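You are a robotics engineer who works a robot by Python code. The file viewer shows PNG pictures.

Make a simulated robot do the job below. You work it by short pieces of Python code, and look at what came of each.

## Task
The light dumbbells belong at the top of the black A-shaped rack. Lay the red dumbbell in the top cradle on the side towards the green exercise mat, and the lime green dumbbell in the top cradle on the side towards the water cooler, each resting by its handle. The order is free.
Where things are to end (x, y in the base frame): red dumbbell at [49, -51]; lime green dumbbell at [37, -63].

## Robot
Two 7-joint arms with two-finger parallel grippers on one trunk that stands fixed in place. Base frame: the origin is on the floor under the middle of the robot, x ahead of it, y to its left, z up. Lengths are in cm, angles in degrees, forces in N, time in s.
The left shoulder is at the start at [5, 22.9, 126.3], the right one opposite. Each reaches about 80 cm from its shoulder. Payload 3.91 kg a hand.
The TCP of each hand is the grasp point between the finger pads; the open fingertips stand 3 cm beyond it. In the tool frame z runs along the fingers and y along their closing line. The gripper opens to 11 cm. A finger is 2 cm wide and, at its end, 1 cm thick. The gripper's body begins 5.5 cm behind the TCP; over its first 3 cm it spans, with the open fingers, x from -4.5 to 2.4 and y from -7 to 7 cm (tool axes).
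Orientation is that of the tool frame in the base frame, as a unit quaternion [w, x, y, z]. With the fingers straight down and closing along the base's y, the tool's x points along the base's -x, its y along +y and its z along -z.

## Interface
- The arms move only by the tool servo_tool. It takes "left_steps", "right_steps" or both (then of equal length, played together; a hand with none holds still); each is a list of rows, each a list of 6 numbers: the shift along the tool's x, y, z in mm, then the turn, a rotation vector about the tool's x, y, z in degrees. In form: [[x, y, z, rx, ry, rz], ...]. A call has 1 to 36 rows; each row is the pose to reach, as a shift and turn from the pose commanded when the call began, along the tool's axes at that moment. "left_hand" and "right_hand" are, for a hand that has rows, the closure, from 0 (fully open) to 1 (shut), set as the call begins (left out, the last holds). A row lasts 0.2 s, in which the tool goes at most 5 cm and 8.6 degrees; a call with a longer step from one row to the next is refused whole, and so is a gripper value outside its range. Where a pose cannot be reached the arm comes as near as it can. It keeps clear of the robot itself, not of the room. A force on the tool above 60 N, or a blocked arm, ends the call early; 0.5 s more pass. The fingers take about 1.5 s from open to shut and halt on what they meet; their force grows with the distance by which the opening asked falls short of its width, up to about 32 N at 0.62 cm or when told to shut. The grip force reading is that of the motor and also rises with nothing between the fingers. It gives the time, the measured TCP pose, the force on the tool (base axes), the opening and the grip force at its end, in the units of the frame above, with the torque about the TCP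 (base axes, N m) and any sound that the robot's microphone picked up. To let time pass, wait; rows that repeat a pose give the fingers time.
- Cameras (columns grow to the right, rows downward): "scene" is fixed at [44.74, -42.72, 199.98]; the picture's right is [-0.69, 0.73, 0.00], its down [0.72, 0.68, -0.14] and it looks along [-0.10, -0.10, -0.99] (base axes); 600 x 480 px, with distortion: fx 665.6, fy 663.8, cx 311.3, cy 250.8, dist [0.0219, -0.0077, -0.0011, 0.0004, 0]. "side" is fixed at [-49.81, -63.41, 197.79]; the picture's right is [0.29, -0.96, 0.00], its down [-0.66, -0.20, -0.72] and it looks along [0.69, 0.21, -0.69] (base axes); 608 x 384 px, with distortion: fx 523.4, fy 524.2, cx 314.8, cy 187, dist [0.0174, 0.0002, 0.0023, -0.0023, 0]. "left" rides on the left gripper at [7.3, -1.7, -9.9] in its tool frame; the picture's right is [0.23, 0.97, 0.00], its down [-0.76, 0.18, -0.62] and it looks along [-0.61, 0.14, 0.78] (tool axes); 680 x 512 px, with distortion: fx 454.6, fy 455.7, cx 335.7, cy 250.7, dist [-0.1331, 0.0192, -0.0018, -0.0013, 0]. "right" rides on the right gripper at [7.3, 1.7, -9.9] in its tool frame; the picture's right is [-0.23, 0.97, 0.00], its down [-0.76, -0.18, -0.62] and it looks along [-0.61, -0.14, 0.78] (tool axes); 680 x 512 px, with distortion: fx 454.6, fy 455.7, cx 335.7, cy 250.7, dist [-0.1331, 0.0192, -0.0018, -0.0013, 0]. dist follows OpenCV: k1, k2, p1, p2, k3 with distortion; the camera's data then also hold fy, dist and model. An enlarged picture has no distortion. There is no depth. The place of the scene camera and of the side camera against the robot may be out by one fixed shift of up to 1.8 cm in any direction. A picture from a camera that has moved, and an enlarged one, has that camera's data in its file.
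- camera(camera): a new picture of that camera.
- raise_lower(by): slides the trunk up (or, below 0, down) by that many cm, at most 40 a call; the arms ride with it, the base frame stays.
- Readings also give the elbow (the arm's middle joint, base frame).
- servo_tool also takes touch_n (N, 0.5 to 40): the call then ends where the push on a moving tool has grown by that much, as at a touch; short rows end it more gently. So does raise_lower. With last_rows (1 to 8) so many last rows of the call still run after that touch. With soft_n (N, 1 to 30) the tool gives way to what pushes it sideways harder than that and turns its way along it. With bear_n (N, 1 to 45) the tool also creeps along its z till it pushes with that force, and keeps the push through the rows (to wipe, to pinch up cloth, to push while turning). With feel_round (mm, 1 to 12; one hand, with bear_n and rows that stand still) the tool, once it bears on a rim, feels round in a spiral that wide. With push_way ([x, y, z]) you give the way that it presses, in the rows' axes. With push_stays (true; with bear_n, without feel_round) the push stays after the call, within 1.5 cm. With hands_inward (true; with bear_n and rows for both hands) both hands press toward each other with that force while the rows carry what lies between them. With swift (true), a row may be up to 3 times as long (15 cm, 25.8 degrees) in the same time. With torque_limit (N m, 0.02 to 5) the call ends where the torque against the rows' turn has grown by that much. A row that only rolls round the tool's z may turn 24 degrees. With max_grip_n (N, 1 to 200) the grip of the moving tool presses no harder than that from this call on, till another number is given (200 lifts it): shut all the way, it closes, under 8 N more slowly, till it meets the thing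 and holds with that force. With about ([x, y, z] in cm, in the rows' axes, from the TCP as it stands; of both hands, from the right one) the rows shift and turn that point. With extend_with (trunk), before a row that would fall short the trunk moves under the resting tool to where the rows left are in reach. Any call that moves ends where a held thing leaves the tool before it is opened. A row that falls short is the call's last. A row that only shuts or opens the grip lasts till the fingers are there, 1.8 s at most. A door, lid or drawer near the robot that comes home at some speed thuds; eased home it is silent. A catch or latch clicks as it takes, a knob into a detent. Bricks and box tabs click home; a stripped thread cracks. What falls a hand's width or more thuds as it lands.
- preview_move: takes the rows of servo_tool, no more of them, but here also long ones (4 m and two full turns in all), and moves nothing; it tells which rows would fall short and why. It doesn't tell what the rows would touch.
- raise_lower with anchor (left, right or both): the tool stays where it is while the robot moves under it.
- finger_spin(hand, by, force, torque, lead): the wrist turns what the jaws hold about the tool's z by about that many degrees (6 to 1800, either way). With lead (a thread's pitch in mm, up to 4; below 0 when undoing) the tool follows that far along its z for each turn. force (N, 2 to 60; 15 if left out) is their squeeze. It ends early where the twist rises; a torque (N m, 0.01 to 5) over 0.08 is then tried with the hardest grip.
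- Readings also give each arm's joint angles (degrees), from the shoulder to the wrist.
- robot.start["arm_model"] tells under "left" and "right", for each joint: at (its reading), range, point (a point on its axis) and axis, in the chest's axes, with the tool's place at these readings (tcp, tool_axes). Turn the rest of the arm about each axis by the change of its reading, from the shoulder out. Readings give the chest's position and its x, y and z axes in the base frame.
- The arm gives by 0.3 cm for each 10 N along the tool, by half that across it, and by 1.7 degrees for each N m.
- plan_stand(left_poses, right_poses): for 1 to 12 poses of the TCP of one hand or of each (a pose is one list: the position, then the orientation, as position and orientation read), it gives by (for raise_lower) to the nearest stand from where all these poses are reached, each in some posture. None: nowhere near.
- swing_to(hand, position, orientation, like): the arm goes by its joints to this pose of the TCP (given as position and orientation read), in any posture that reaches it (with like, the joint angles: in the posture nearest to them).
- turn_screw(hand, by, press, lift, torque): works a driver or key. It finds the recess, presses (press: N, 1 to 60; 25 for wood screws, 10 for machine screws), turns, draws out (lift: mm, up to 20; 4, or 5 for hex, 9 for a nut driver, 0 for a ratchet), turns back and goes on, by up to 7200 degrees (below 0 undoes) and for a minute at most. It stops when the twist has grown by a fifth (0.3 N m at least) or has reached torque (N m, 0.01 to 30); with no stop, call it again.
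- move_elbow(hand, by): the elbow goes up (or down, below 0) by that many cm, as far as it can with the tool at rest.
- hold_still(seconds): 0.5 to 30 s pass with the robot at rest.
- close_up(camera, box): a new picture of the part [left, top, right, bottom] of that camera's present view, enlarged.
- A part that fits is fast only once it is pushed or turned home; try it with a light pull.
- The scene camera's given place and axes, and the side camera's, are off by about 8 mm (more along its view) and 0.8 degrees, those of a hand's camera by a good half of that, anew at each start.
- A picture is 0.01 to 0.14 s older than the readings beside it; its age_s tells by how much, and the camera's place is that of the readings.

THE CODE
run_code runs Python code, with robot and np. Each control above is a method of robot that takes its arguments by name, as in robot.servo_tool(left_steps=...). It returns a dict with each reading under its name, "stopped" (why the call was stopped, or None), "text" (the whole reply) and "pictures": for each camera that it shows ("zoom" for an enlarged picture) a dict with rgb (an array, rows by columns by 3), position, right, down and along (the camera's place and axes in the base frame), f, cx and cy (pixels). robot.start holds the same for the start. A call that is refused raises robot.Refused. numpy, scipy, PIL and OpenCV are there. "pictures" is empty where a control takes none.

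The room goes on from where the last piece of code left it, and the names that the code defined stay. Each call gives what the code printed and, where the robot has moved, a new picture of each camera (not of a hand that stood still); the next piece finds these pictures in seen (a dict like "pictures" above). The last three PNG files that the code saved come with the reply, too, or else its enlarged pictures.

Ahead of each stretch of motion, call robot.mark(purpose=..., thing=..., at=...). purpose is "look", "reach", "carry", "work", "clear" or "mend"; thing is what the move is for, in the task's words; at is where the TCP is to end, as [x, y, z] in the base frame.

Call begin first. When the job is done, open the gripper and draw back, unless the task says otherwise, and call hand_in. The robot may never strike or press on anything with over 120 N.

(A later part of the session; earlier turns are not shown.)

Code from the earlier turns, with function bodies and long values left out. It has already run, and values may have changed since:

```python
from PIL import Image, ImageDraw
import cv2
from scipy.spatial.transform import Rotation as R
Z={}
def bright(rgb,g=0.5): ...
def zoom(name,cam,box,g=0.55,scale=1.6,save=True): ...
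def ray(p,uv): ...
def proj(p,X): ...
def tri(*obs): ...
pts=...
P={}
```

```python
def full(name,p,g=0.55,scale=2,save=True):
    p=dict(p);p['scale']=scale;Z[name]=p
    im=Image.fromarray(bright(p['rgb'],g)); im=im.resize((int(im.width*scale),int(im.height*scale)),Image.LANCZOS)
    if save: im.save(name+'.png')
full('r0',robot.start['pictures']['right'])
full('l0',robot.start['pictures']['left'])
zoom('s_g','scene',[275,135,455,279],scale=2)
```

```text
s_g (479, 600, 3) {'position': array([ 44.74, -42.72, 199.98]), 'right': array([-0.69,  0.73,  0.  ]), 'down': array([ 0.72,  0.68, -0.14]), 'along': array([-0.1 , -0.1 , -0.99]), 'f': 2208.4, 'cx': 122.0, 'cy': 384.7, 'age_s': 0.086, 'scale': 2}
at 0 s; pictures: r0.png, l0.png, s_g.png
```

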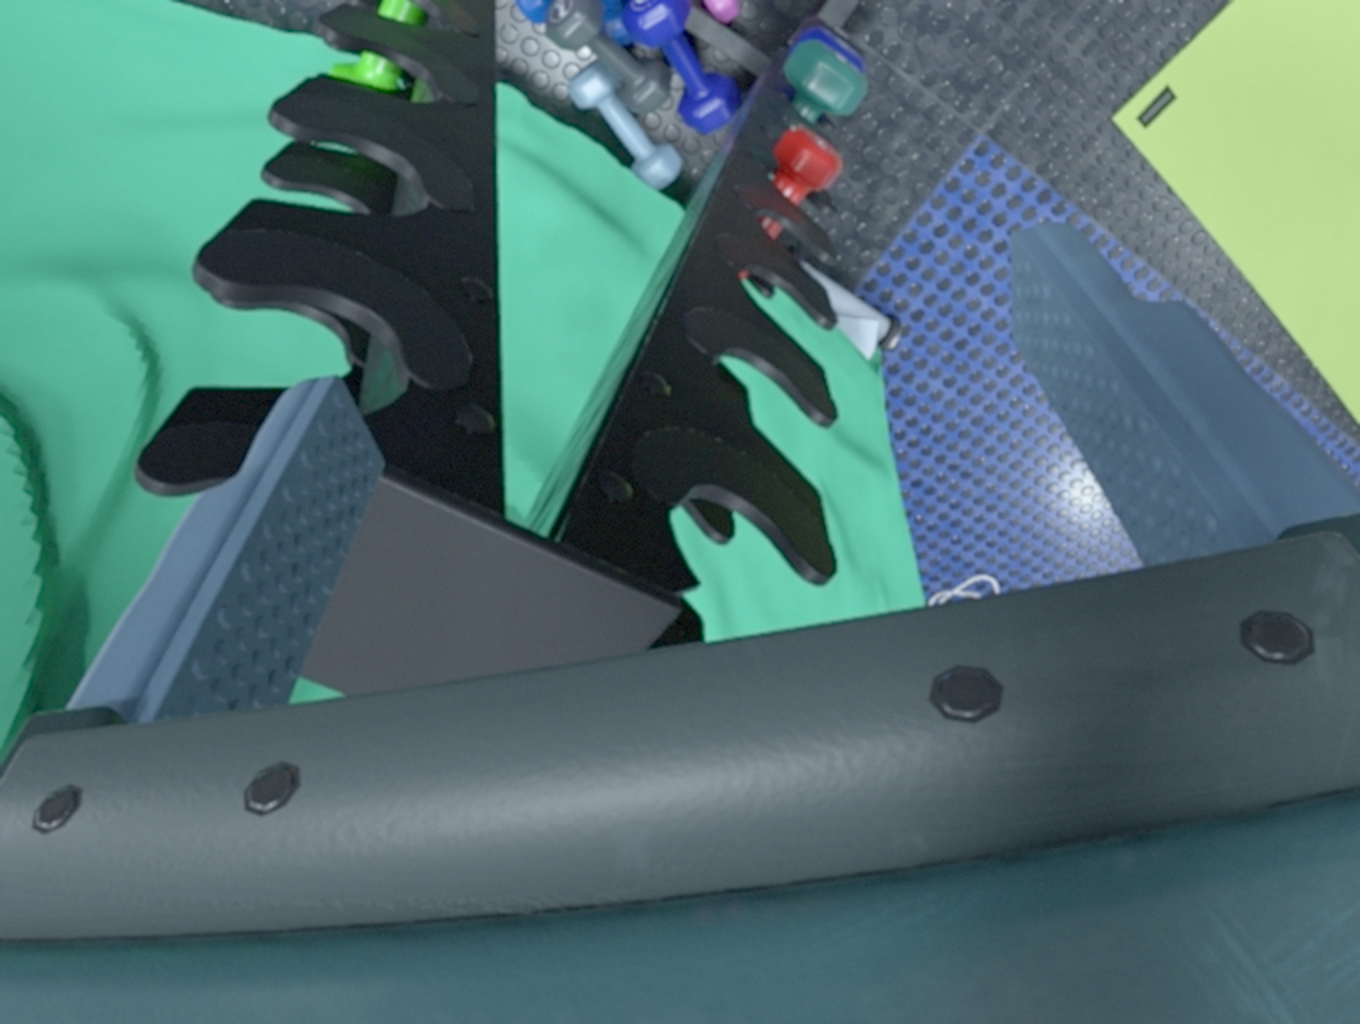

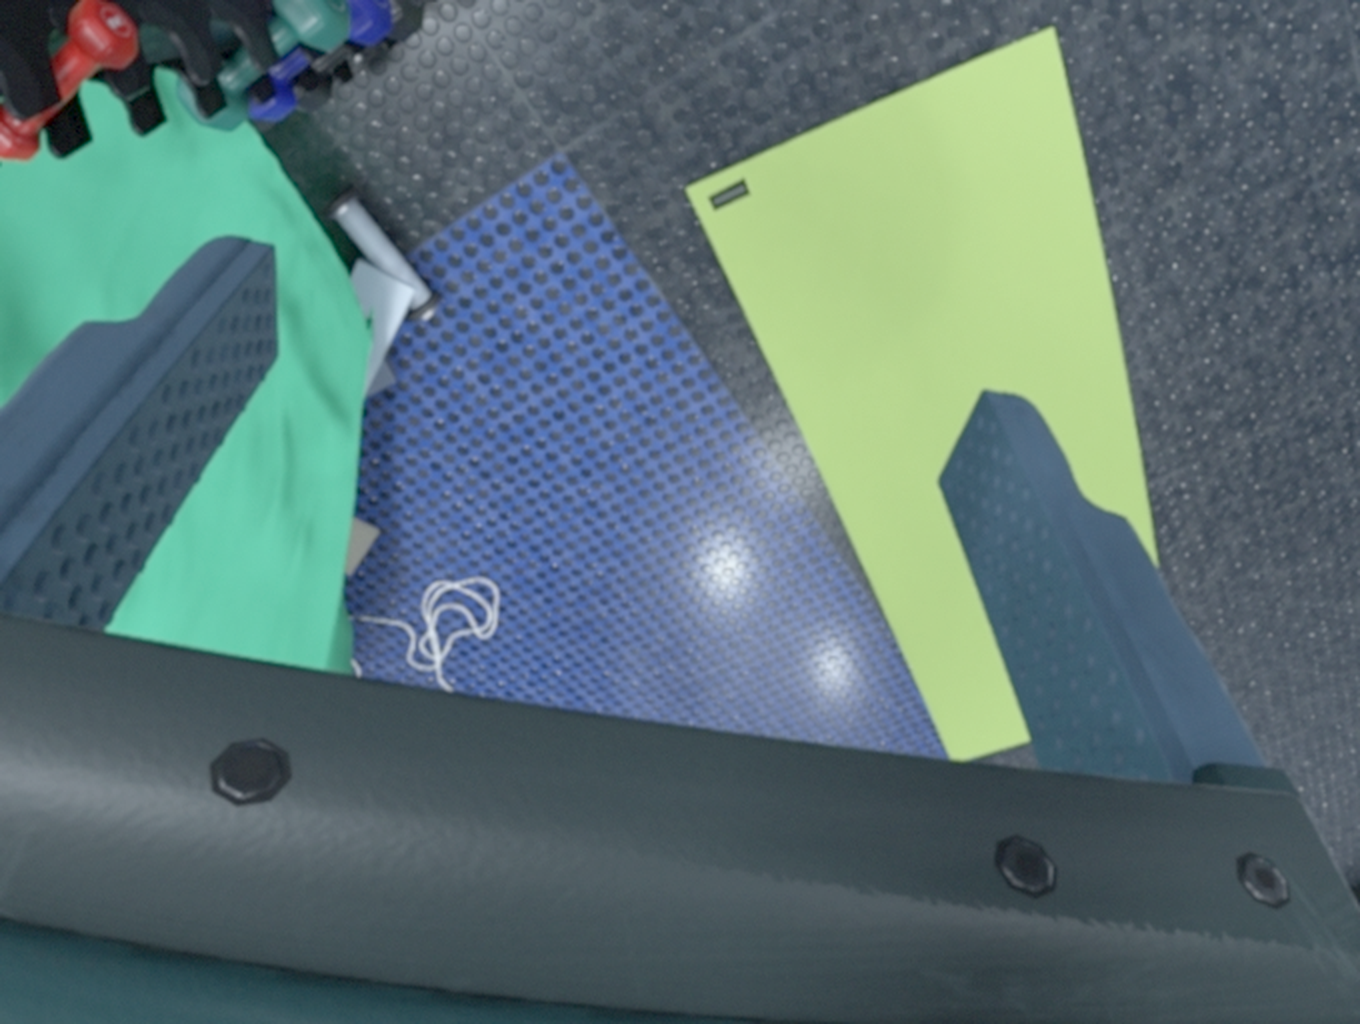

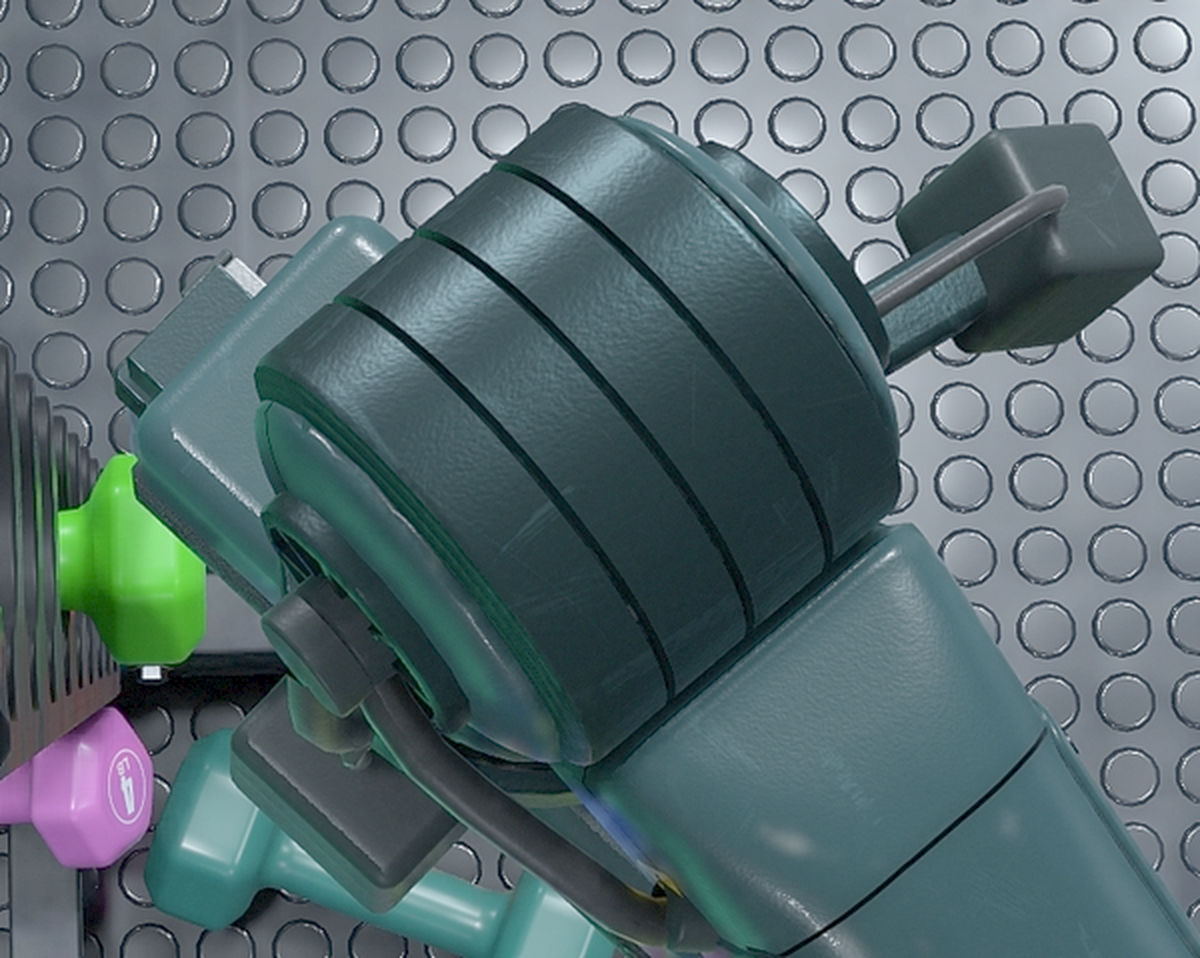

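```python
zoom('d_floor','side',[200,250,330,332],scale=2)
zoom('d_base','side',[270,300,403,384],scale=2)
zoom('s_floor','scene',[265,270,405,382],scale=2)
```

```text
d_floor (384, 608, 3) {'position': array([-49.81, -63.41, 197.79]), 'right': array([ 0.29, -0.96,  0.  ]), 'down': array([-0.66, -0.2 , -0.72]), 'along': array([ 0.69,  0.21, -0.69]), 'f': 2453.8, 'cx': 536.3, 'cy': -293.2, 'age_s': 0.07, 'scale': 2}
d_base (384, 608, 3) {'position': array([-49.81, -63.41, 197.79]), 'right': array([ 0.29, -0.96,  0.  ]), 'down': array([-0.66, -0.2 , -0.72]), 'along': array([ 0.69,  0.21, -0.69]), 'f': 2395.8, 'cx': 204.3, 'cy': -513.6, 'age_s': 0.07, 'scale': 2}
s_floor (479, 600, 3) {'position': array([ 44.74, -42.72, 199.98]), 'right': array([-0.69,  0.73,  0.  ]), 'down': array([ 0.72,  0.68, -0.14]), 'along': array([-0.1 , -0.1 , -0.99]), 'f': 2837.8, 'cx': 198.9, 'cy': -82.1, 'age_s': 0.086, 'scale': 2}
at 0 s; pictures: d_floor.png, d_base.png, s_floor.png
```

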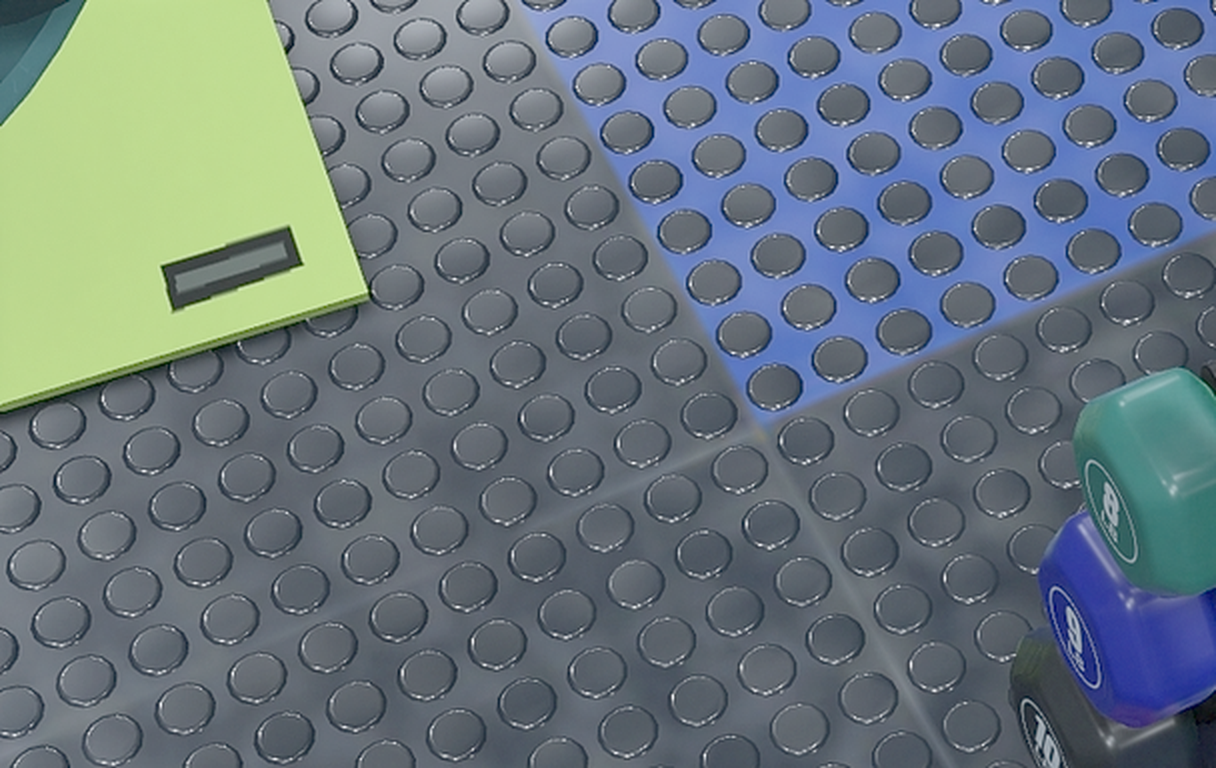

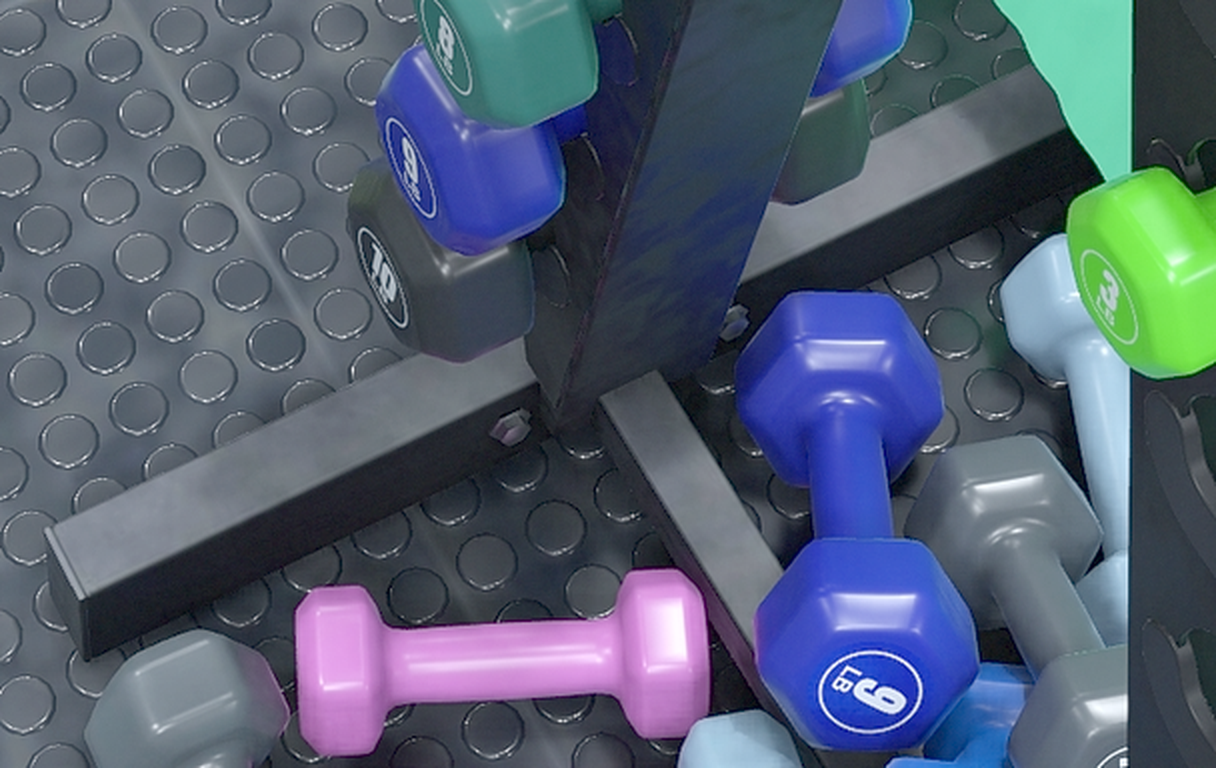

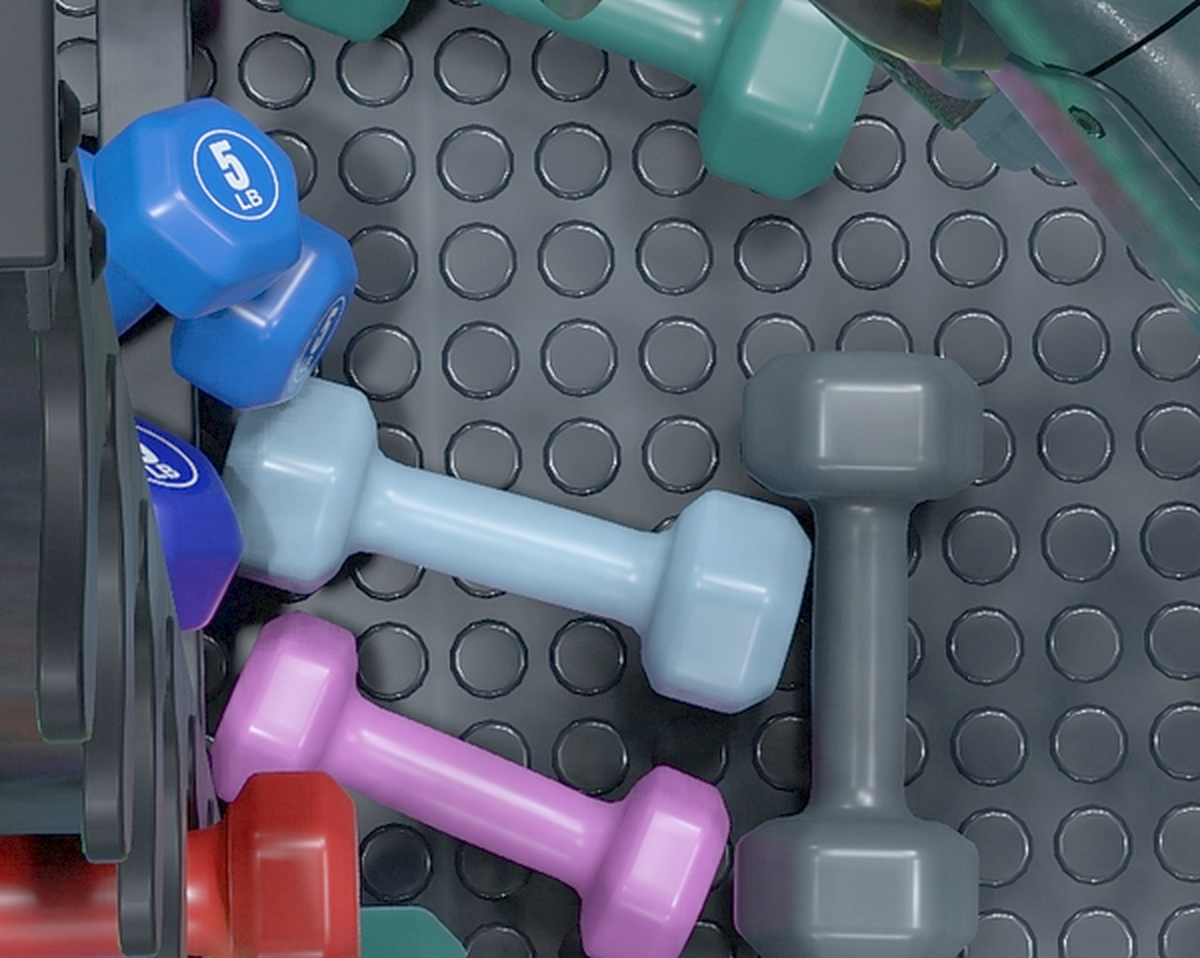

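```python
from scipy.optimize import least_squares
def q2R(q): return R.from_quat([q[1],q[2],q[3],q[0]]).as_matrix()
def R2q(M):
    q=R.from_matrix(M).as_quat(); return [float(q[3]),float(q[0]),float(q[1]),float(q[2])]
S0=robot.start
POSE={'r0':(np.array(S0['right_position']),q2R(S0['right_orientation'])),'l0':(np.array(S0['left_position']),q2R(S0['left_orientation']))}
def camof(n): return {'s':'scene','d':'side','r':'right','l':'left'}[n[0]]
par0=dict(cx=43.9,cy=-56.6,th=44.6,hw=4.1,dn=1.4,dz=10.8,kn=13.5,kz=111,capn=4.5,capa=4.3,capz=123,
          b1n=2.35,b1z=119,b2n=3.6,b2z=112,ba=4.5,tn=13,tz=115,sx=2.0,sy1=2.8,sy2=4.6,sz=-6.5,fw=1.0,
          matx=60,maty=10,blx=70,bly=-15,labx=60,laby=12,
          rn=14,ra=-8,rz=73,ln=-14,la=-8,lz=73)
for c in ['scene','side','right','left']:
    for i in range(6): par0[c+str(i)]=0.0
for i in range(3): par0['sh'+str(i)]=0.0
def corr(p,cam,q):
    if isinstance(p,str): p=Z[p]
    p=dict(p); B=np.stack([p['right'],p['down'],p['along']],1)
    t=np.array([q[cam+str(i)] for i in range(3)]); w=np.radians([q[cam+str(i)] for i in range(3,6)])
    p['position']=p['position']+B@t
    if cam in('scene','side'): p['position']=p['position']+np.array([q['sh0'],q['sh1'],q['sh2']])
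    B=B@R.from_rotvec(w).as_matrix()
    p['right'],p['down'],p['along']=B.T
    return p
def rk(q,n,a,z):
    t=np.radians(q['th']);N=np.array([np.cos(t),np.sin(t),0]);A=np.array([np.sin(t),-np.cos(t),0])
    return np.array([q['cx'],q['cy'],z])+n*N+a*A
def corner(s,f,k): return lambda q: rk(q,s*(q['kn']+(k-1)*q['dn']),f*q['hw'],q['kz']-(k-1)*q['dz'])
def tip(s,f,k): return lambda q: rk(q,s*(q['tn']+(k-1)*q['dn']),f*q['hw'],q['tz']-(k-1)*q['dz'])
def cap(s,f): return lambda q: rk(q,s*q['capn'],f*q['capa'],q['capz'])
def bolt(s,i): return lambda q: rk(q,s*q['b%dn'%i],-q['ba'],q['b%dz'%i])
def fing(h,sx,sy,w=5.5): return lambda q: POSE[h][0]+POSE[h][1]@np.array([sx*q['fw'],sy*w,3])
def screw(h,s,i): return lambda q: POSE[h][0]+POSE[h][1]@np.array([q['sx'],s*q['sy%d'%i],q['sz']])
OBS=[]
def add(f,*o,sig=3):
    for n,uv in o: OBS.append((f,n,uv,sig))
add(cap(-1,-1),*pts['cap_LN']);add(cap(1,-1),*pts['cap_RN'],sig=4);add(cap(1,1),*pts['cap_RF']);add(cap(-1,1),*pts['cap_LF'])
add(bolt(-1,1),*pts['bLu'],('r_l',(818,785)));add(bolt(-1,2),*pts['bLl'],('r_l',(818,566)));add(bolt(1,1),*pts['bRu']);add(bolt(1,2),*pts['bRl'])
add(corner(-1,-1,1),('d_top2',(675,498)),('d_red',(1189,79)),('r_l',(420,397)))
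add(corner(-1,1,1),('d_top2',(951,384)),('r_l',(316,727)))
add(corner(-1,1,2),('d_top2',(922,743)))
add(corner(-1,-1,2),('d_red',(1177,440)),('r_l',(533,173)))
add(corner(-1,-1,3),('d_lime',(558,116)),('r_l',(570,43)))
add(corner(-1,1,3),('r_l',(485,295)))
add(corner(-1,-1,4),('d_lime',(545,409)));add(corner(-1,-1,5),('d_lime',(536,680)))
add(corner(-1,1,4),('d_lime',(785,292)));add(corner(-1,1,5),('d_lime',(764,561)))
add(corner(1,-1,1),('r_r',(803,655)),sig=5);add(corner(1,-1,2),('r_r',(808,455)),sig=5)
for k,uv in {4:(286,405),5:(621,370),6:(870,338),7:(1067,315)}.items(): add(corner(1,-1,k),('l_red',uv),sig=4)
for k,uv in {4:(62,612),5:(414,545),6:(682,496),7:(892,458)}.items(): add(corner(1,1,k),('l_red',uv),sig=4)
for k,uv in enumerate([(132,329),(240,446),(327,538),(398,616),(456,680),(504,731),(545,777)]): add(tip(1,1,k+1),('s_red',uv))
for k,uv in enumerate([(701,314),(741,434),(776,528),(803,606),(826,670),(845,723),(861,768)]): add(tip(1,-1,k+1),('s_red',uv))
for k,uv in enumerate([(170,195),(274,242),(356,278),(423,306),(477,331),(523,350),(563,368)]): add(tip(-1,1,k+1),('s_lime',uv))
for k,uv in enumerate([(719,180),(760,227),(792,265)]): add(tip(-1,-1,k+1),('s_lime',uv))
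add(fing('r0',1,-1),('r0',(341,377)),('d_top',(419,374)),sig=4);add(fing('r0',-1,-1),('r0',(385,465)),sig=4)
add(fing('r0',1,1),('r0',(1009,232)),('d_rg',(232,682)),sig=4);add(fing('r0',-1,1),('r0',(1014,348)),sig=5)
add(fing('l0',1,-1),('l0',(274,245)),('d_lg',(875,718)),sig=4);add(fing('l0',-1,-1),('l0',(278,358)),sig=4)
add(fing('l0',1,1),('l0',(985,390)),('d_lg',(388,628)),sig=4);add(fing('l0',-1,1),('l0',(938,482)),('d_lg',(433,583)),sig=4)
add(screw('r0',-1,2),('r0',(57,808)),('d_rg',(789,423)));add(screw('r0',-1,1),('r0',(272,788)),('d_rg',(673,402)))
add(screw('r0',1,1),('r0',(966,693)));add(screw('r0',1,2),('r0',(1277,636)))
add(screw('l0',-1,1),('l0',(250,771)),('d_lg',(613,315)));add(screw('l0',-1,2),('d_lg',(712,331)))
add(screw('l0',1,1),('l0',(1026,866)));add(screw('l0',1,2),('l0',(1263,879)),('d_lg',(282,259)))
add(lambda q:np.array([q['matx'],q['maty'],0.8]),('r0',(1113,119)),('l0',(685,187)),('d_floor',(369,293)))
add(lambda q:np.array([q['labx'],q['laby'],0.8]),('r0',(1157,106)),('l0',(729,194)),('d_floor',(232,268)),sig=2)
add(lambda q:np.array([q['blx'],q['bly'],0.0]),('r_r',(1080,58)),('l0',(563,150)),('d_floor',(760,428)),sig=4)
add(lambda q:rk(q,q['rn'],q['ra'],q['rz']),*pts['red_end'])
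add(lambda q:rk(q,q['ln'],q['la'],q['lz']),*pts['lime_end'])
def fit(p0,verbose=True):
    keys=list(p0)
    def res(x):
        q=dict(zip(keys,x));r=[];cc={}
        for f,n,uv,sig in OBS:
            if n not in cc: cc[n]=corr(n,camof(n),q)
            r+=list((proj(cc[n],f(q))-uv)/sig)
        for c,st,sr in [('scene',.6,.5),('side',.6,.5),('right',.3,.3),('left',.3,.3)]:
            r+=[q[c+str(i)]/(st*(1.5 if i==2 else 1)) for i in range(3)]+[q[c+str(i)]/sr for i in range(3,6)]
        r+=[q['sh%d'%i]/0.8 for i in range(3)]+[(q['fw']-1)/0.1]
        return np.array(r)
    s=least_squares(res,[p0[k] for k in keys],loss='soft_l1')
    q=dict(zip(keys,s.x)); sd=np.sqrt(np.diag(np.linalg.pinv(s.jac.T@s.jac)))
    if verbose:
        print(', '.join('%s=%.2f(%.2f)'%(k,q[k],e) for k,e in zip(keys,sd)))
        rr=s.fun[:2*len(OBS)].reshape(-1,2)
        print('rms',np.sqrt((rr**2).mean()))
        for o,e in zip(OBS,rr):
            if np.abs(e).max()>1.8: print(o[1],o[2],e*o[3])
    return q
Q=fit(par0)
```

```text
cx=42.93(0.09), cy=-56.93(0.05), th=44.96(0.13), hw=4.08(0.02), dn=2.05(0.01), dz=11.22(0.03), kn=11.13(0.04), kz=113.84(0.09), capn=4.56(0.03), capa=4.30(0.03), capz=123.61(0.09), b1n=2.30(0.02), b1z=119.78(0.10), b2n=3.58(0.03), b2z=112.79(0.12), ba=4.37(0.03), tn=11.03(0.05), tz=118.54(0.19), sx=2.28(0.05), sy1=2.51(0.02), sy2=4.58(0.04), sz=-6.28(0.05), fw=0.96(0.03), matx=76.71(0.32), maty=11.23(0.21), blx=75.54(0.33), bly=-9.40(0.24), labx=76.09(0.29), laby=18.26(0.18), rn=14.89(0.05), ra=-7.94(0.07), rz=73.57(0.19), ln=-14.87(0.07), la=-8.44(0.07), lz=73.48(0.22), scene0=-0.25(0.46), scene1=-0.43(0.51), scene2=-0.50(0.58), scene3=0.10(0.04), scene4=0.08(0.04), scene5=0.05(0.13), side0=-0.31(0.46), side1=0.17(0.48), side2=-0.11(0.54), side3=0.06(0.10),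 side4=-0.06(0.09), side5=-0.28(0.05), right0=-0.03(0.02), right1=0.13(0.04), right2=0.20(0.06), right3=-0.17(0.11), right4=-0.03(0.10), right5=0.03(0.10), left0=0.45(0.02), left1=-0.23(0.03), left2=0.60(0.06), left3=-0.07(0.09), left4=0.12(0.09), left5=0.30(0.10), sh0=-0.68(0.49), sh1=-0.32(0.45), sh2=0.30(0.52)
rms 0.6770886748554362
r_l (533, 173) [-20.8   7.6]
r_r (800, 76) [6.34 3.32]
at 0 s; pictures: none, as the robot has not moved
```

```python
def rect(name,a,n0,n1,z0,z1,px=40,g=0.4):
    p=corr(name,camof(name),Q); p['scale']=1
    ns=np.arange(n0,n1,1/px); zs=np.arange(z1,z0,-1/px)
    NN,ZZ=np.meshgrid(ns,zs)
    O=rk(Q,0,a,0);N=rk(Q,1,a,0)-O
    X=O+NN.reshape(-1,1)*N+ZZ.reshape(-1,1)*np.array([0,0,1.])
    uv=proj(p,X).reshape(*NN.shape,2).astype(np.float32)
    im=Image.fromarray(cv2.remap(bright(p['rgb'],g),uv[...,0],uv[...,1],cv2.INTER_CUBIC)); d=ImageDraw.Draw(im,'RGBA')
    for n in range(int(np.ceil(n0)),int(n1)+1):
        d.line([((n-n0)*px,0),((n-n0)*px,im.height)],fill=(255,255,0,60)); d.text(((n-n0)*px+2,2),str(n),fill=(255,0,0))
    for z in range(int(np.ceil(z0)),int(z1)+1):
        d.line([(0,(z1-z)*px),(im.width,(z1-z)*px)],fill=(255,255,0,60)); d.text((2,(z1-z)*px+2),str(z),fill=(255,0,0))
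    return im
def hcat(ims,fn):
    W=sum(i.width for i in ims);H=max(i.height for i in ims);o=Image.new('RGB',(W,H));x=0
    for i in ims:o.paste(i,(x,0));x+=i.width
    o.save(fn)
hcat([rect('d_top2',-4.35,-15,0,101,125),rect('d_top2',3.8,-15,0,101,125)],'p1.png')
hcat([rect('r_r',-4.35,0,15,101,125),rect('d_top',-4.35,0,15,101,125)],'p2.png')
hcat([rect('d_lime',-4.35,-23,-8,64,88),rect('d_lime',-8.44,-21,-9,64,88),rect('l_red',-7.94,9,21,64,88)],'p3.png')
```

```text
at 0 s; pictures: p1.png, p2.png, p3.png
```

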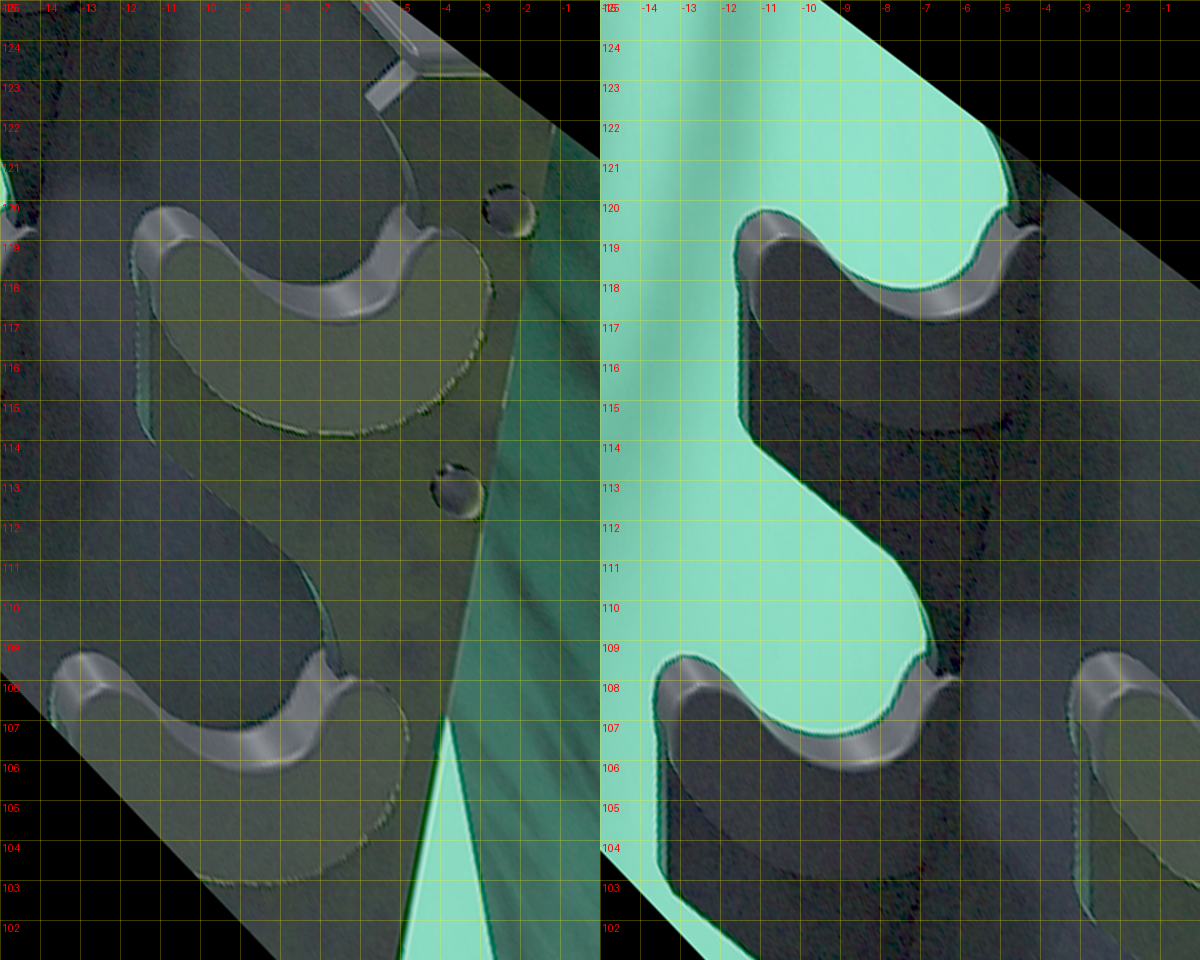

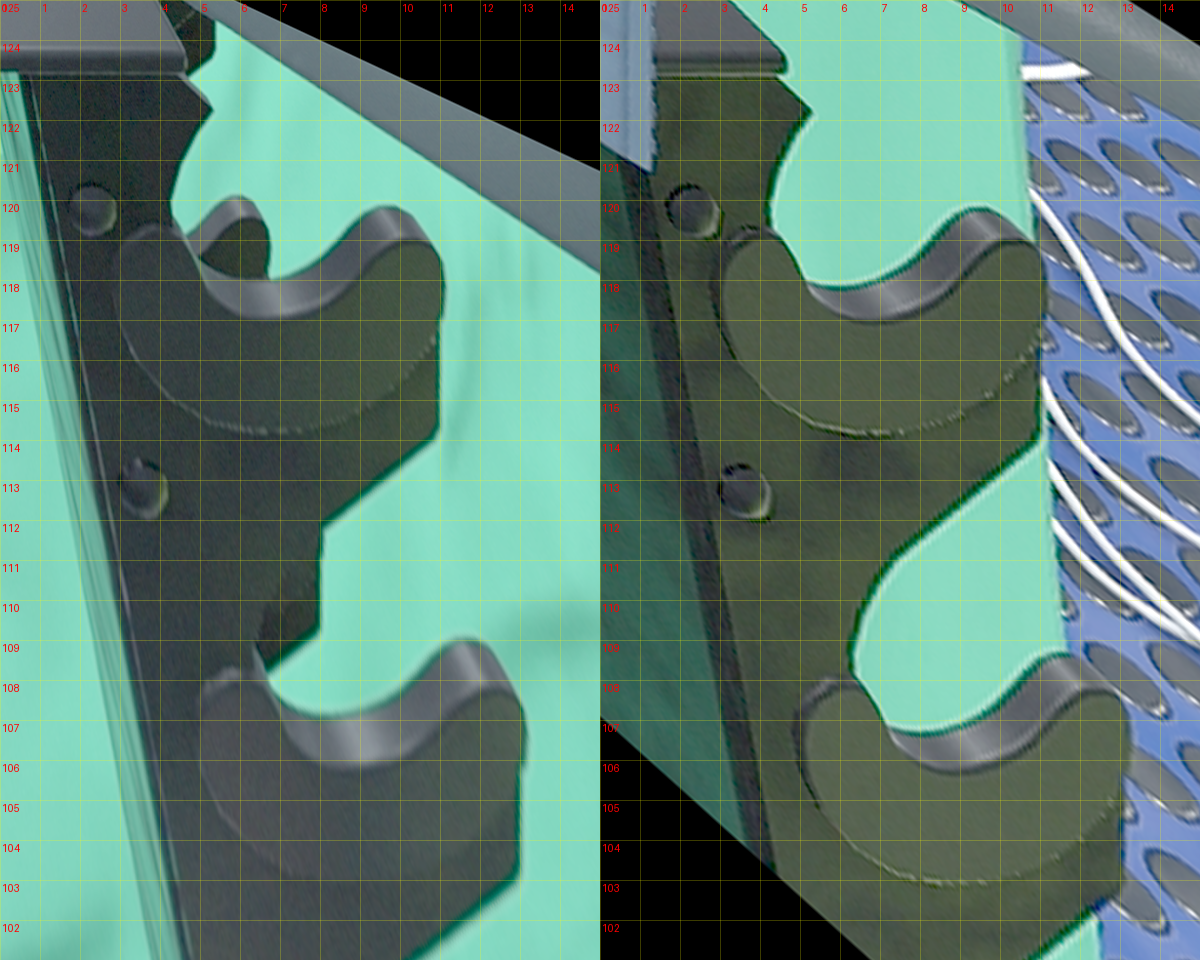

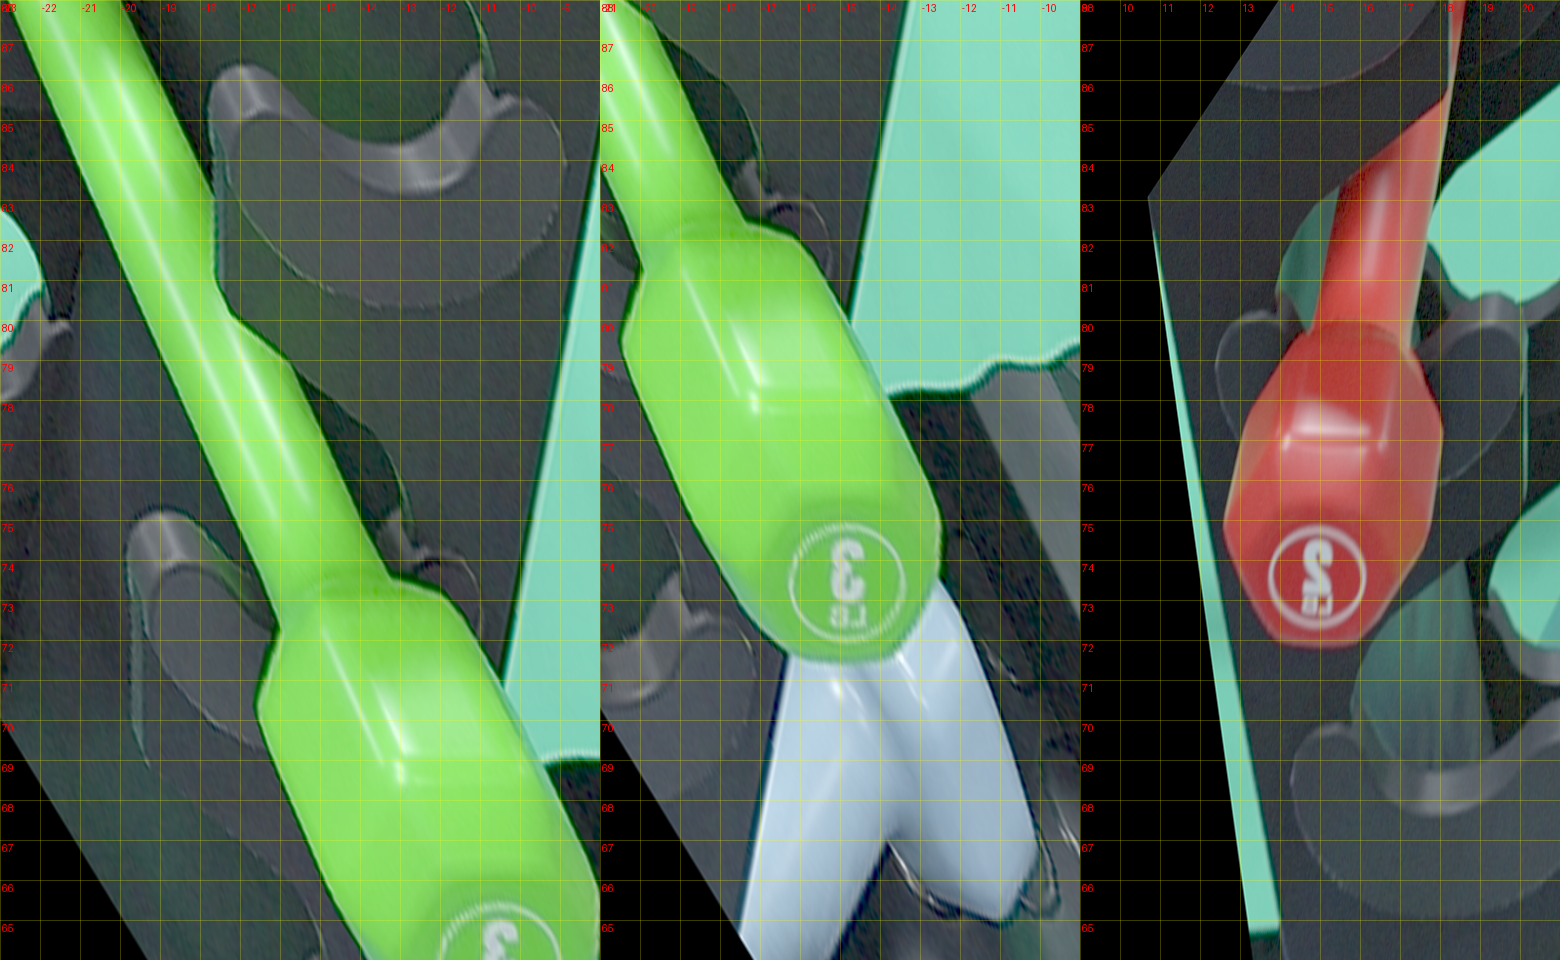

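```python
AM=S0['arm_model']['right']
at=np.array(AM['at']);PT=np.array(AM['point']);AX=np.array(AM['axis']);AX/=np.linalg.norm(AX,axis=1)[:,None];RG=np.array(AM['range'])
def rod(ax,t):
    K=np.array([[0,-ax[2],ax[1]],[ax[2],0,-ax[0]],[-ax[1],ax[0],0]]);return np.eye(3)+np.sin(t)*K+(1-np.cos(t))*K@K
def fk(q,cz):
    Rm=np.eye(3);t=np.array([0,-0.0,cz]);ps=[]
    for i in range(7):
        ps.append(Rm@PT[i]+t)
        Ri=rod(AX[i],np.radians(q[i]-at[i]))
        t=t+Rm@(PT[i]-Ri@PT[i]);Rm=Rm@Ri
    return Rm@np.array(AM['tcp'])+t,Rm@np.array(AM['tool_axes']).T,np.array(ps)
print(fk(at,126.39))
O=rk(Q,0,0,0);N=rk(Q,1,0,0)-O;A=rk(Q,0,1,0)-O;UP=np.array([0,0,1.])
def torack(X): X=np.array(X)-O; return np.stack([X@N,X@A,X@UP],-1)
def graspR(s,yaw,pitch,cam):
    # s=+1 red side; yaw about closing line; cam=-1: camera toward the robot
    p=np.radians(pitch);y=np.radians(yaw)
    z0=-s*N*np.cos(p)-UP*np.sin(p)
    z=z0*np.cos(y)+A*np.sin(y)
    x=cam*(A*np.cos(y)-z0*np.sin(y))
    return np.stack([x,np.cross(z,x),z],1)
def ik(p,Rm,cz,q0,w=0.002):
    def res(q):
        a,b,_=fk(q,cz);return np.r_[a-p,30*R.from_matrix(b@Rm.T).as_rotvec(),w*(q-q0)]
    s=least_squares(res,np.clip(q0,RG[:,0]+1.1,RG[:,1]-1.1),bounds=(RG[:,0]+1,RG[:,1]-1),max_nfev=60)
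    return s.x,np.linalg.norm(s.fun[:6])
rng=np.random.default_rng(0)
def sols(p,Rm,cz,n=14):
    out=[]
    for i in range(n):
        q,e=ik(p,Rm,cz,rng.uniform(RG[:,0],RG[:,1]))
        if e<0.1: out.append((np.minimum(q-RG[:,0],RG[:,1]-q).min(),q))
    return sorted(out,key=lambda t:-t[0])
for s,nm in((1,'red'),(-1,'lime')):
  for yaw in (10,15,20,25):
    for (n,z,cz) in((14.88,73.5,86.4),(6.65,118.4,126.4)):
        Rm=graspR(s,yaw,10.4,-1);p=rk(Q,s*n,0,z)-1.4*Rm[:,2]
        so=sols(p,Rm,cz,10)
        print(nm,yaw,z,len(so),[(round(m),q.round().tolist(),torack(fk(q,cz)[2][3]).round().tolist()) for m,q in so[:2]])
```

```text
(array([ 32.76, -48.51, 131.47]), array([[-1., -0.,  0.],
       [-0.,  1., -0.],
       [-0., -0., -1.]]), array([[  5.  , -16.46, 126.39],
       [  5.  , -22.9 , 126.39],
       [ 13.67, -21.84, 129.59],
       [ 33.81, -21.2 , 137.88],
       [ 34.74, -29.84, 142.41],
       [ 32.76, -48.48, 150.47],
       [ 32.76, -48.49, 144.97]]))
red 10 73.5 6 [(5, [86.0, 2.0, 137.0, 14.0, -29.0, 110.0, -160.0], [17.0, -27.0, 83.0]), (4, [77.0, 1.0, 55.0, 13.0, -130.0, -111.0, 11.0], [17.0, -28.0, 81.0])]
red 10 118.4 7 [(10, [103.0, -7.0, 131.0, 56.0, 154.0, -85.0, 24.0], [20.0, -31.0, 132.0]), (3, [58.0, 9.0, 11.0, 56.0, 87.0, 112.0, 160.0], [12.0, -28.0, 112.0])]
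red 15 73.5 3 [(14, [90.0, -8.0, 123.0, 34.0, -16.0, 95.0, -158.0], [21.0, -31.0, 85.0]), (13, [70.0, -6.0, 47.0, 34.0, -126.0, -102.0, 2.0], [20.0, -31.0, 77.0])]
red 15 118.4 4 [(12, [105.0, -11.0, 131.0, 63.0, 152.0, -77.0, 26.0], [21.0, -33.0, 133.0]), (11, [60.0, -6.0, 37.0, 63.0, 63.0, 92.0, 161.0], [18.0, -33.0, 112.0])]
red 20 73.5 1 [(1, [99.0, -7.0, 146.0, 45.0, -39.0, 90.0, -148.0], [21.0, -31.0, 90.0])]
red 20 118.4 7 [(15, [51.0, 4.0, 15.0, 69.0, 85.0, 100.0, 155.0], [13.0, -31.0, 109.0]), (1, [72.0, -20.0, 68.0, 69.0, 35.0, 72.0, 171.0], [24.0, -37.0, 118.0])]
red 25 73.5 6 [(16, [57.0, -7.0, 27.0, 54.0, -109.0, -95.0, -10.0], [18.0, -34.0, 71.0]), (14, [55.0, -2.0, 15.0, 54.0, -97.0, -101.0, -11.0], [16.0, -33.0, 70.0])]
red 25 118.4 8 [(13, [47.0, 9.0, 8.0, 75.0, 94.0, 102.0, 152.0], [10.0, -31.0, 107.0]), (10, [47.0, 12.0, 4.0, 75.0, 98.0, 105.0, 153.0], [9.0, -30.0, 107.0])]
lime 10 73.5 8 [(19, [-8.0, 101.0, -57.0, 45.0, 46.0, 96.0, 146.0], [-23.0, -28.0, 91.0]), (18, [-18.0, 66.0, 53.0, 45.0, 131.0, -97.0, 3.0], [-25.0, -32.0, 75.0])]
lime 10 118.4 8 [(20, [16.0, 109.0, -59.0, 67.0, 33.0, 76.0, 152.0], [-25.0, -31.0, 135.0]), (18, [21.0, 108.0, -61.0, 67.0, 30.0, 75.0, 154.0], [-25.0, -31.0, 134.0])]
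lime 15 73.5 6 [(19, [-11.0, 59.0, 62.0, 54.0, 116.0, -96.0, 9.0], [-24.0, -33.0, 72.0]), (17, [66.0, 103.0, -100.0, 54.0, 19.0, 81.0, 155.0], [-28.0, -32.0, 88.0])]
lime 15 118.4 9 [(30, [-9.0, 56.0, 57.0, 73.0, 115.0, -85.0, 24.0], [-23.0, -33.0, 111.0]), (24, [15.0, 113.0, -62.0, 73.0, -140.0, -71.0, -33.0], [-25.0, -31.0, 137.0])]
lime 20 73.5 8 [(33, [-30.0, 59.0, 62.0, 61.0, 131.0, -82.0, 7.0], [-27.0, -36.0, 73.0]), (27, [34.0, 106.0, -85.0, 61.0, 38.0, 78.0, 145.0], [-27.0, -32.0, 92.0])]
lime 20 118.4 10 [(32, [-6.0, 52.0, 60.0, 79.0, 108.0, -83.0, 28.0], [-21.0, -34.0, 108.0]), (18, [12.0, 45.0, 64.0, 79.0, -89.0, 97.0, -150.0], [-16.0, -31.0, 106.0])]
lime 25 73.5 8 [(24, [39.0, 109.0, -89.0, 68.0, -140.0, -71.0, -38.0], [-28.0, -33.0, 93.0]), (19, [-32.0, 117.0, -65.0, 68.0, -96.0, -96.0, -51.0], [-18.0, -26.0, 96.0])]
lime 25 118.4 9 [(42, [-15.0, 51.0, 62.0, 84.0, 111.0, -73.0, 29.0], [-23.0, -36.0, 109.0]), (23, [-6.0, 124.0, -62.0, 84.0, 69.0, 73.0, 130.0], [-20.0, -30.0, 142.0])]
at 0 s; pictures: none, as the robot has not moved
```

```python
def onz(name,uv,z):
    o,d=ray(corr(name,camof(name),Q),uv);return torack(o+d*(z-o[2])/d[2])
def ona(name,uv,a):
    o,d=ray(corr(name,camof(name),Q),uv);return torack(o+d*(a-(o-O)@A)/(d@A))
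print('red',[onz('s_red',uv,73.5) for uv in[(285,480),(999,463),(620,409),(620,535),(860,460),(920,345),(920,583)]])
print('lime',[onz('s_lime',uv,73.5) for uv in[(1030,505),(600,449),(850,442),(850,570),(885,500),(950,368),(950,642)]])
print('face',[ona('d_top2',uv,3.9) for uv in[(783,260),(778,400),(762,560),(757,740)]],[ona('d_lime',uv,3.9) for uv in[(643,100),(636,270),(626,470),(612,720)]])
prof=np.array([(5.35,122.2),(4.6,121),(4.25,119.7),(4.5,118.9),(5.2,117.7),(5.9,117.2),(6.65,117.05),(7.6,117.25),(8.5,117.8),(9.5,118.8),(10.2,119.05),(10.8,118.7),(11.1,118),(11.1,113.9),(7.4,111)])
def dens(P_,d=0.3):
    return np.vstack([np.linspace(a,b,max(2,int(np.linalg.norm(b-a)/d)+1)) for a,b in zip(P_[:-1],P_[1:])])
pp=np.vstack([dens(prof)+k*np.array([Q['dn'],-Q['dz']]) for k in range(8)])
cl=[]
for s in(1,-1):
    for a in(-4.4,-3.7,3.7,4.4): cl.append(np.c_[s*pp[:,0],np.full(len(pp),a),pp[:,1]])
    zz,aa=np.meshgrid(np.arange(40,123.6,0.5),np.arange(-4.2,4.3,0.6))
    cl.append(np.c_[s*(5+(113.5-zz.ravel())*0.183),aa.ravel(),zz.ravel()])
nn,aa=np.meshgrid(np.linspace(-4.6,4.6,15),np.linspace(-4.4,4.4,15));cl.append(np.c_[nn.ravel(),aa.ravel(),np.full(nn.size,123.6)])
cl=np.vstack(cl);CL=O+cl[:,:1]*N+cl[:,1:2]*A+cl[:,2:]*UP
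def boxes(w):
    h=w/2
    return {'f+':((-1,h,-5.5),(1,h+1.4,3)),'f-':((-1,-h-1.4,-5.5),(1,-h,3)),'b+':((-1.6,h,-5.5),(1.6,h+1.6,-4)),'b-':((-1.6,-h-1.6,-5.5),(1.6,-h,-4)),
            'body':((-4.5,-7,-8.5),(2.4,7,-5.5)),'body2':((-5.5,-6,-14),(4,6,-8.5)),'cam':((4,-0.5,-13.5),(10,4,-8.5))}
def clear(p,Rm,w,q=None,cz=None):
    L=(CL-p)@Rm;o={}
    for k,(lo,hi) in boxes(w).items():
        o[k]=np.linalg.norm(np.maximum(np.maximum(np.array(lo)-L,L-np.array(hi)),0),axis=1).min()
    if q is not None:
        ps=fk(q,cz)[2]
        for k,a,b,r in(('fore',ps[3],ps[5],6),('upper',ps[1],ps[3],7)):
            t=np.clip((CL-a)@(b-a)/((b-a)@(b-a)),0,1);o[k]=np.linalg.norm(CL-a-t[:,None]*(b-a),axis=1).min()-r
    return o
RR=graspR(1,20,10.4,1);RL=graspR(-1,15,10.4,-1)
for nm,s,Rm in(('red',1,RR),('lime',-1,RL)):
    for off in(1.2,1.5):
        print(nm,off,{k:round(v,2) for k,v in clear(rk(Q,s*14.88,0,73.5)-off*Rm[:,2],Rm,6).items()})
pre=rk(Q,14.88,0,73.55)-10*RR[:,2]+40*UP
print(pre,torack(pre))
qpre,e=ik(pre,RR,126.39,np.array([70,-7,55,50,45,90,0.]));print(qpre,e)
for t in np.linspace(0,1,11):
    q=at+(qpre-at)*t;p,Rm,ps=fk(q,126.39);c=clear(p,Rm,11,q,126.39);k=min(c,key=c.get)
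    print(round(t,1),torack(p),k,round(c[k],1),np.degrees(R.from_matrix(POSE['r0'][1].T@Rm).as_rotvec()))
```

```text
red [array([14.86,  7.78, 73.5 ]), array([14.9 , -7.96, 73.5 ]), array([13.51,  0.37, 73.5 ]), array([16.24,  0.41, 73.5 ]), array([14.76, -4.9 , 73.5 ]), array([12.29, -6.28, 73.5 ]), array([17.45, -6.16, 73.5 ])]
lime [array([-14.88,  -8.45,  73.5 ]), array([-16.44,   1.34,  73.5 ]), array([-16.45,  -4.37,  73.5 ]), array([-13.48,  -4.31,  73.5 ]), array([-15.08,  -5.14,  73.5 ]), array([-18.12,  -6.7 ,  73.5 ]), array([-11.75,  -6.55,  73.5 ])]
face [array([ -4.94,   3.9 , 112.85]), array([ -5.8 ,   3.9 , 108.61]), array([ -6.47,   3.9 , 103.2 ]), array([-7.73,  3.9 , 97.25])] [array([-10.65,   3.9 ,  81.26]), array([-11.98,   3.9 ,  74.41]), array([-13.58,   3.9 ,  65.75]), array([-15.67,   3.9 ,  53.96])]
red 1.2 {'f+': np.float64(0.56), 'f-': np.float64(0.56), 'b+': np.float64(1.82), 'b-': np.float64(0.57), 'body': np.float64(1.16), 'body2': np.float64(4.16), 'cam': np.float64(6.97)}
red 1.5 {'f+': np.float64(0.78), 'f-': np.float64(0.79), 'b+': np.float64(1.94), 'b-': np.float64(0.74), 'body': np.float64(1.46), 'body2': np.float64(4.46), 'cam': np.float64(7.27)}
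lime 1.2 {'f+': np.float64(0.53), 'f-': np.float64(0.53), 'b+': np.float64(2.07), 'b-': np.float64(1.04), 'body': np.float64(1.6), 'body2': np.float64(4.42), 'cam': np.float64(4.55)}
lime 1.5 {'f+': np.float64(0.81), 'f-': np.float64(0.81), 'b+': np.float64(2.2), 'b-': np.float64(1.18), 'body': np.float64(1.87), 'body2': np.float64(4.72), 'cam': np.float64(4.84)}
[ 57.58 -37.47 115.25] [ 24.12  -3.42 115.25]
[ 78.18  -8.66  55.58  15.64  45.79 109.54  10.36] 0.0058106496873238985
0.0 [ -1.25 -13.15 131.47] f- 5.9 [-0.02 -0.13 -0.04]
0.1 [  0.26 -11.19 131.7 ] f- 5.3 [  3.45   8.27 -12.99]
0.2 [  2.14  -9.3  131.62] f- 5.0 [  5.82  17.19 -25.93]
0.3 [  4.34  -7.54 131.17] f- 4.2 [  7.05  26.56 -38.8 ]
0.4 [  6.84  -5.95 130.3 ] f- 3.3 [  7.13  36.34 -51.53]
0.5 [  9.57  -4.59 128.97] f- 4.2 [  6.02  46.5  -64.04]
0.6 [ 12.46  -3.53 127.17] f- 4.2 [  3.69  56.99 -76.26]
0.7 [ 15.45  -2.82 124.87] f- 4.8 [  0.09  67.8  -88.07]
0.8 [ 18.45  -2.53 122.1 ] f+ 6.9 [ -4.83  78.91 -99.36]
0.9 [ 21.37  -2.71 118.88] f+ 7.2 [ -11.16   90.3  -109.96]
1.0 [ 24.12  -3.42 115.25] f- 9.2 [ -18.96  101.98 -119.68]
at 0 s; pictures: none, as the robot has not moved
```

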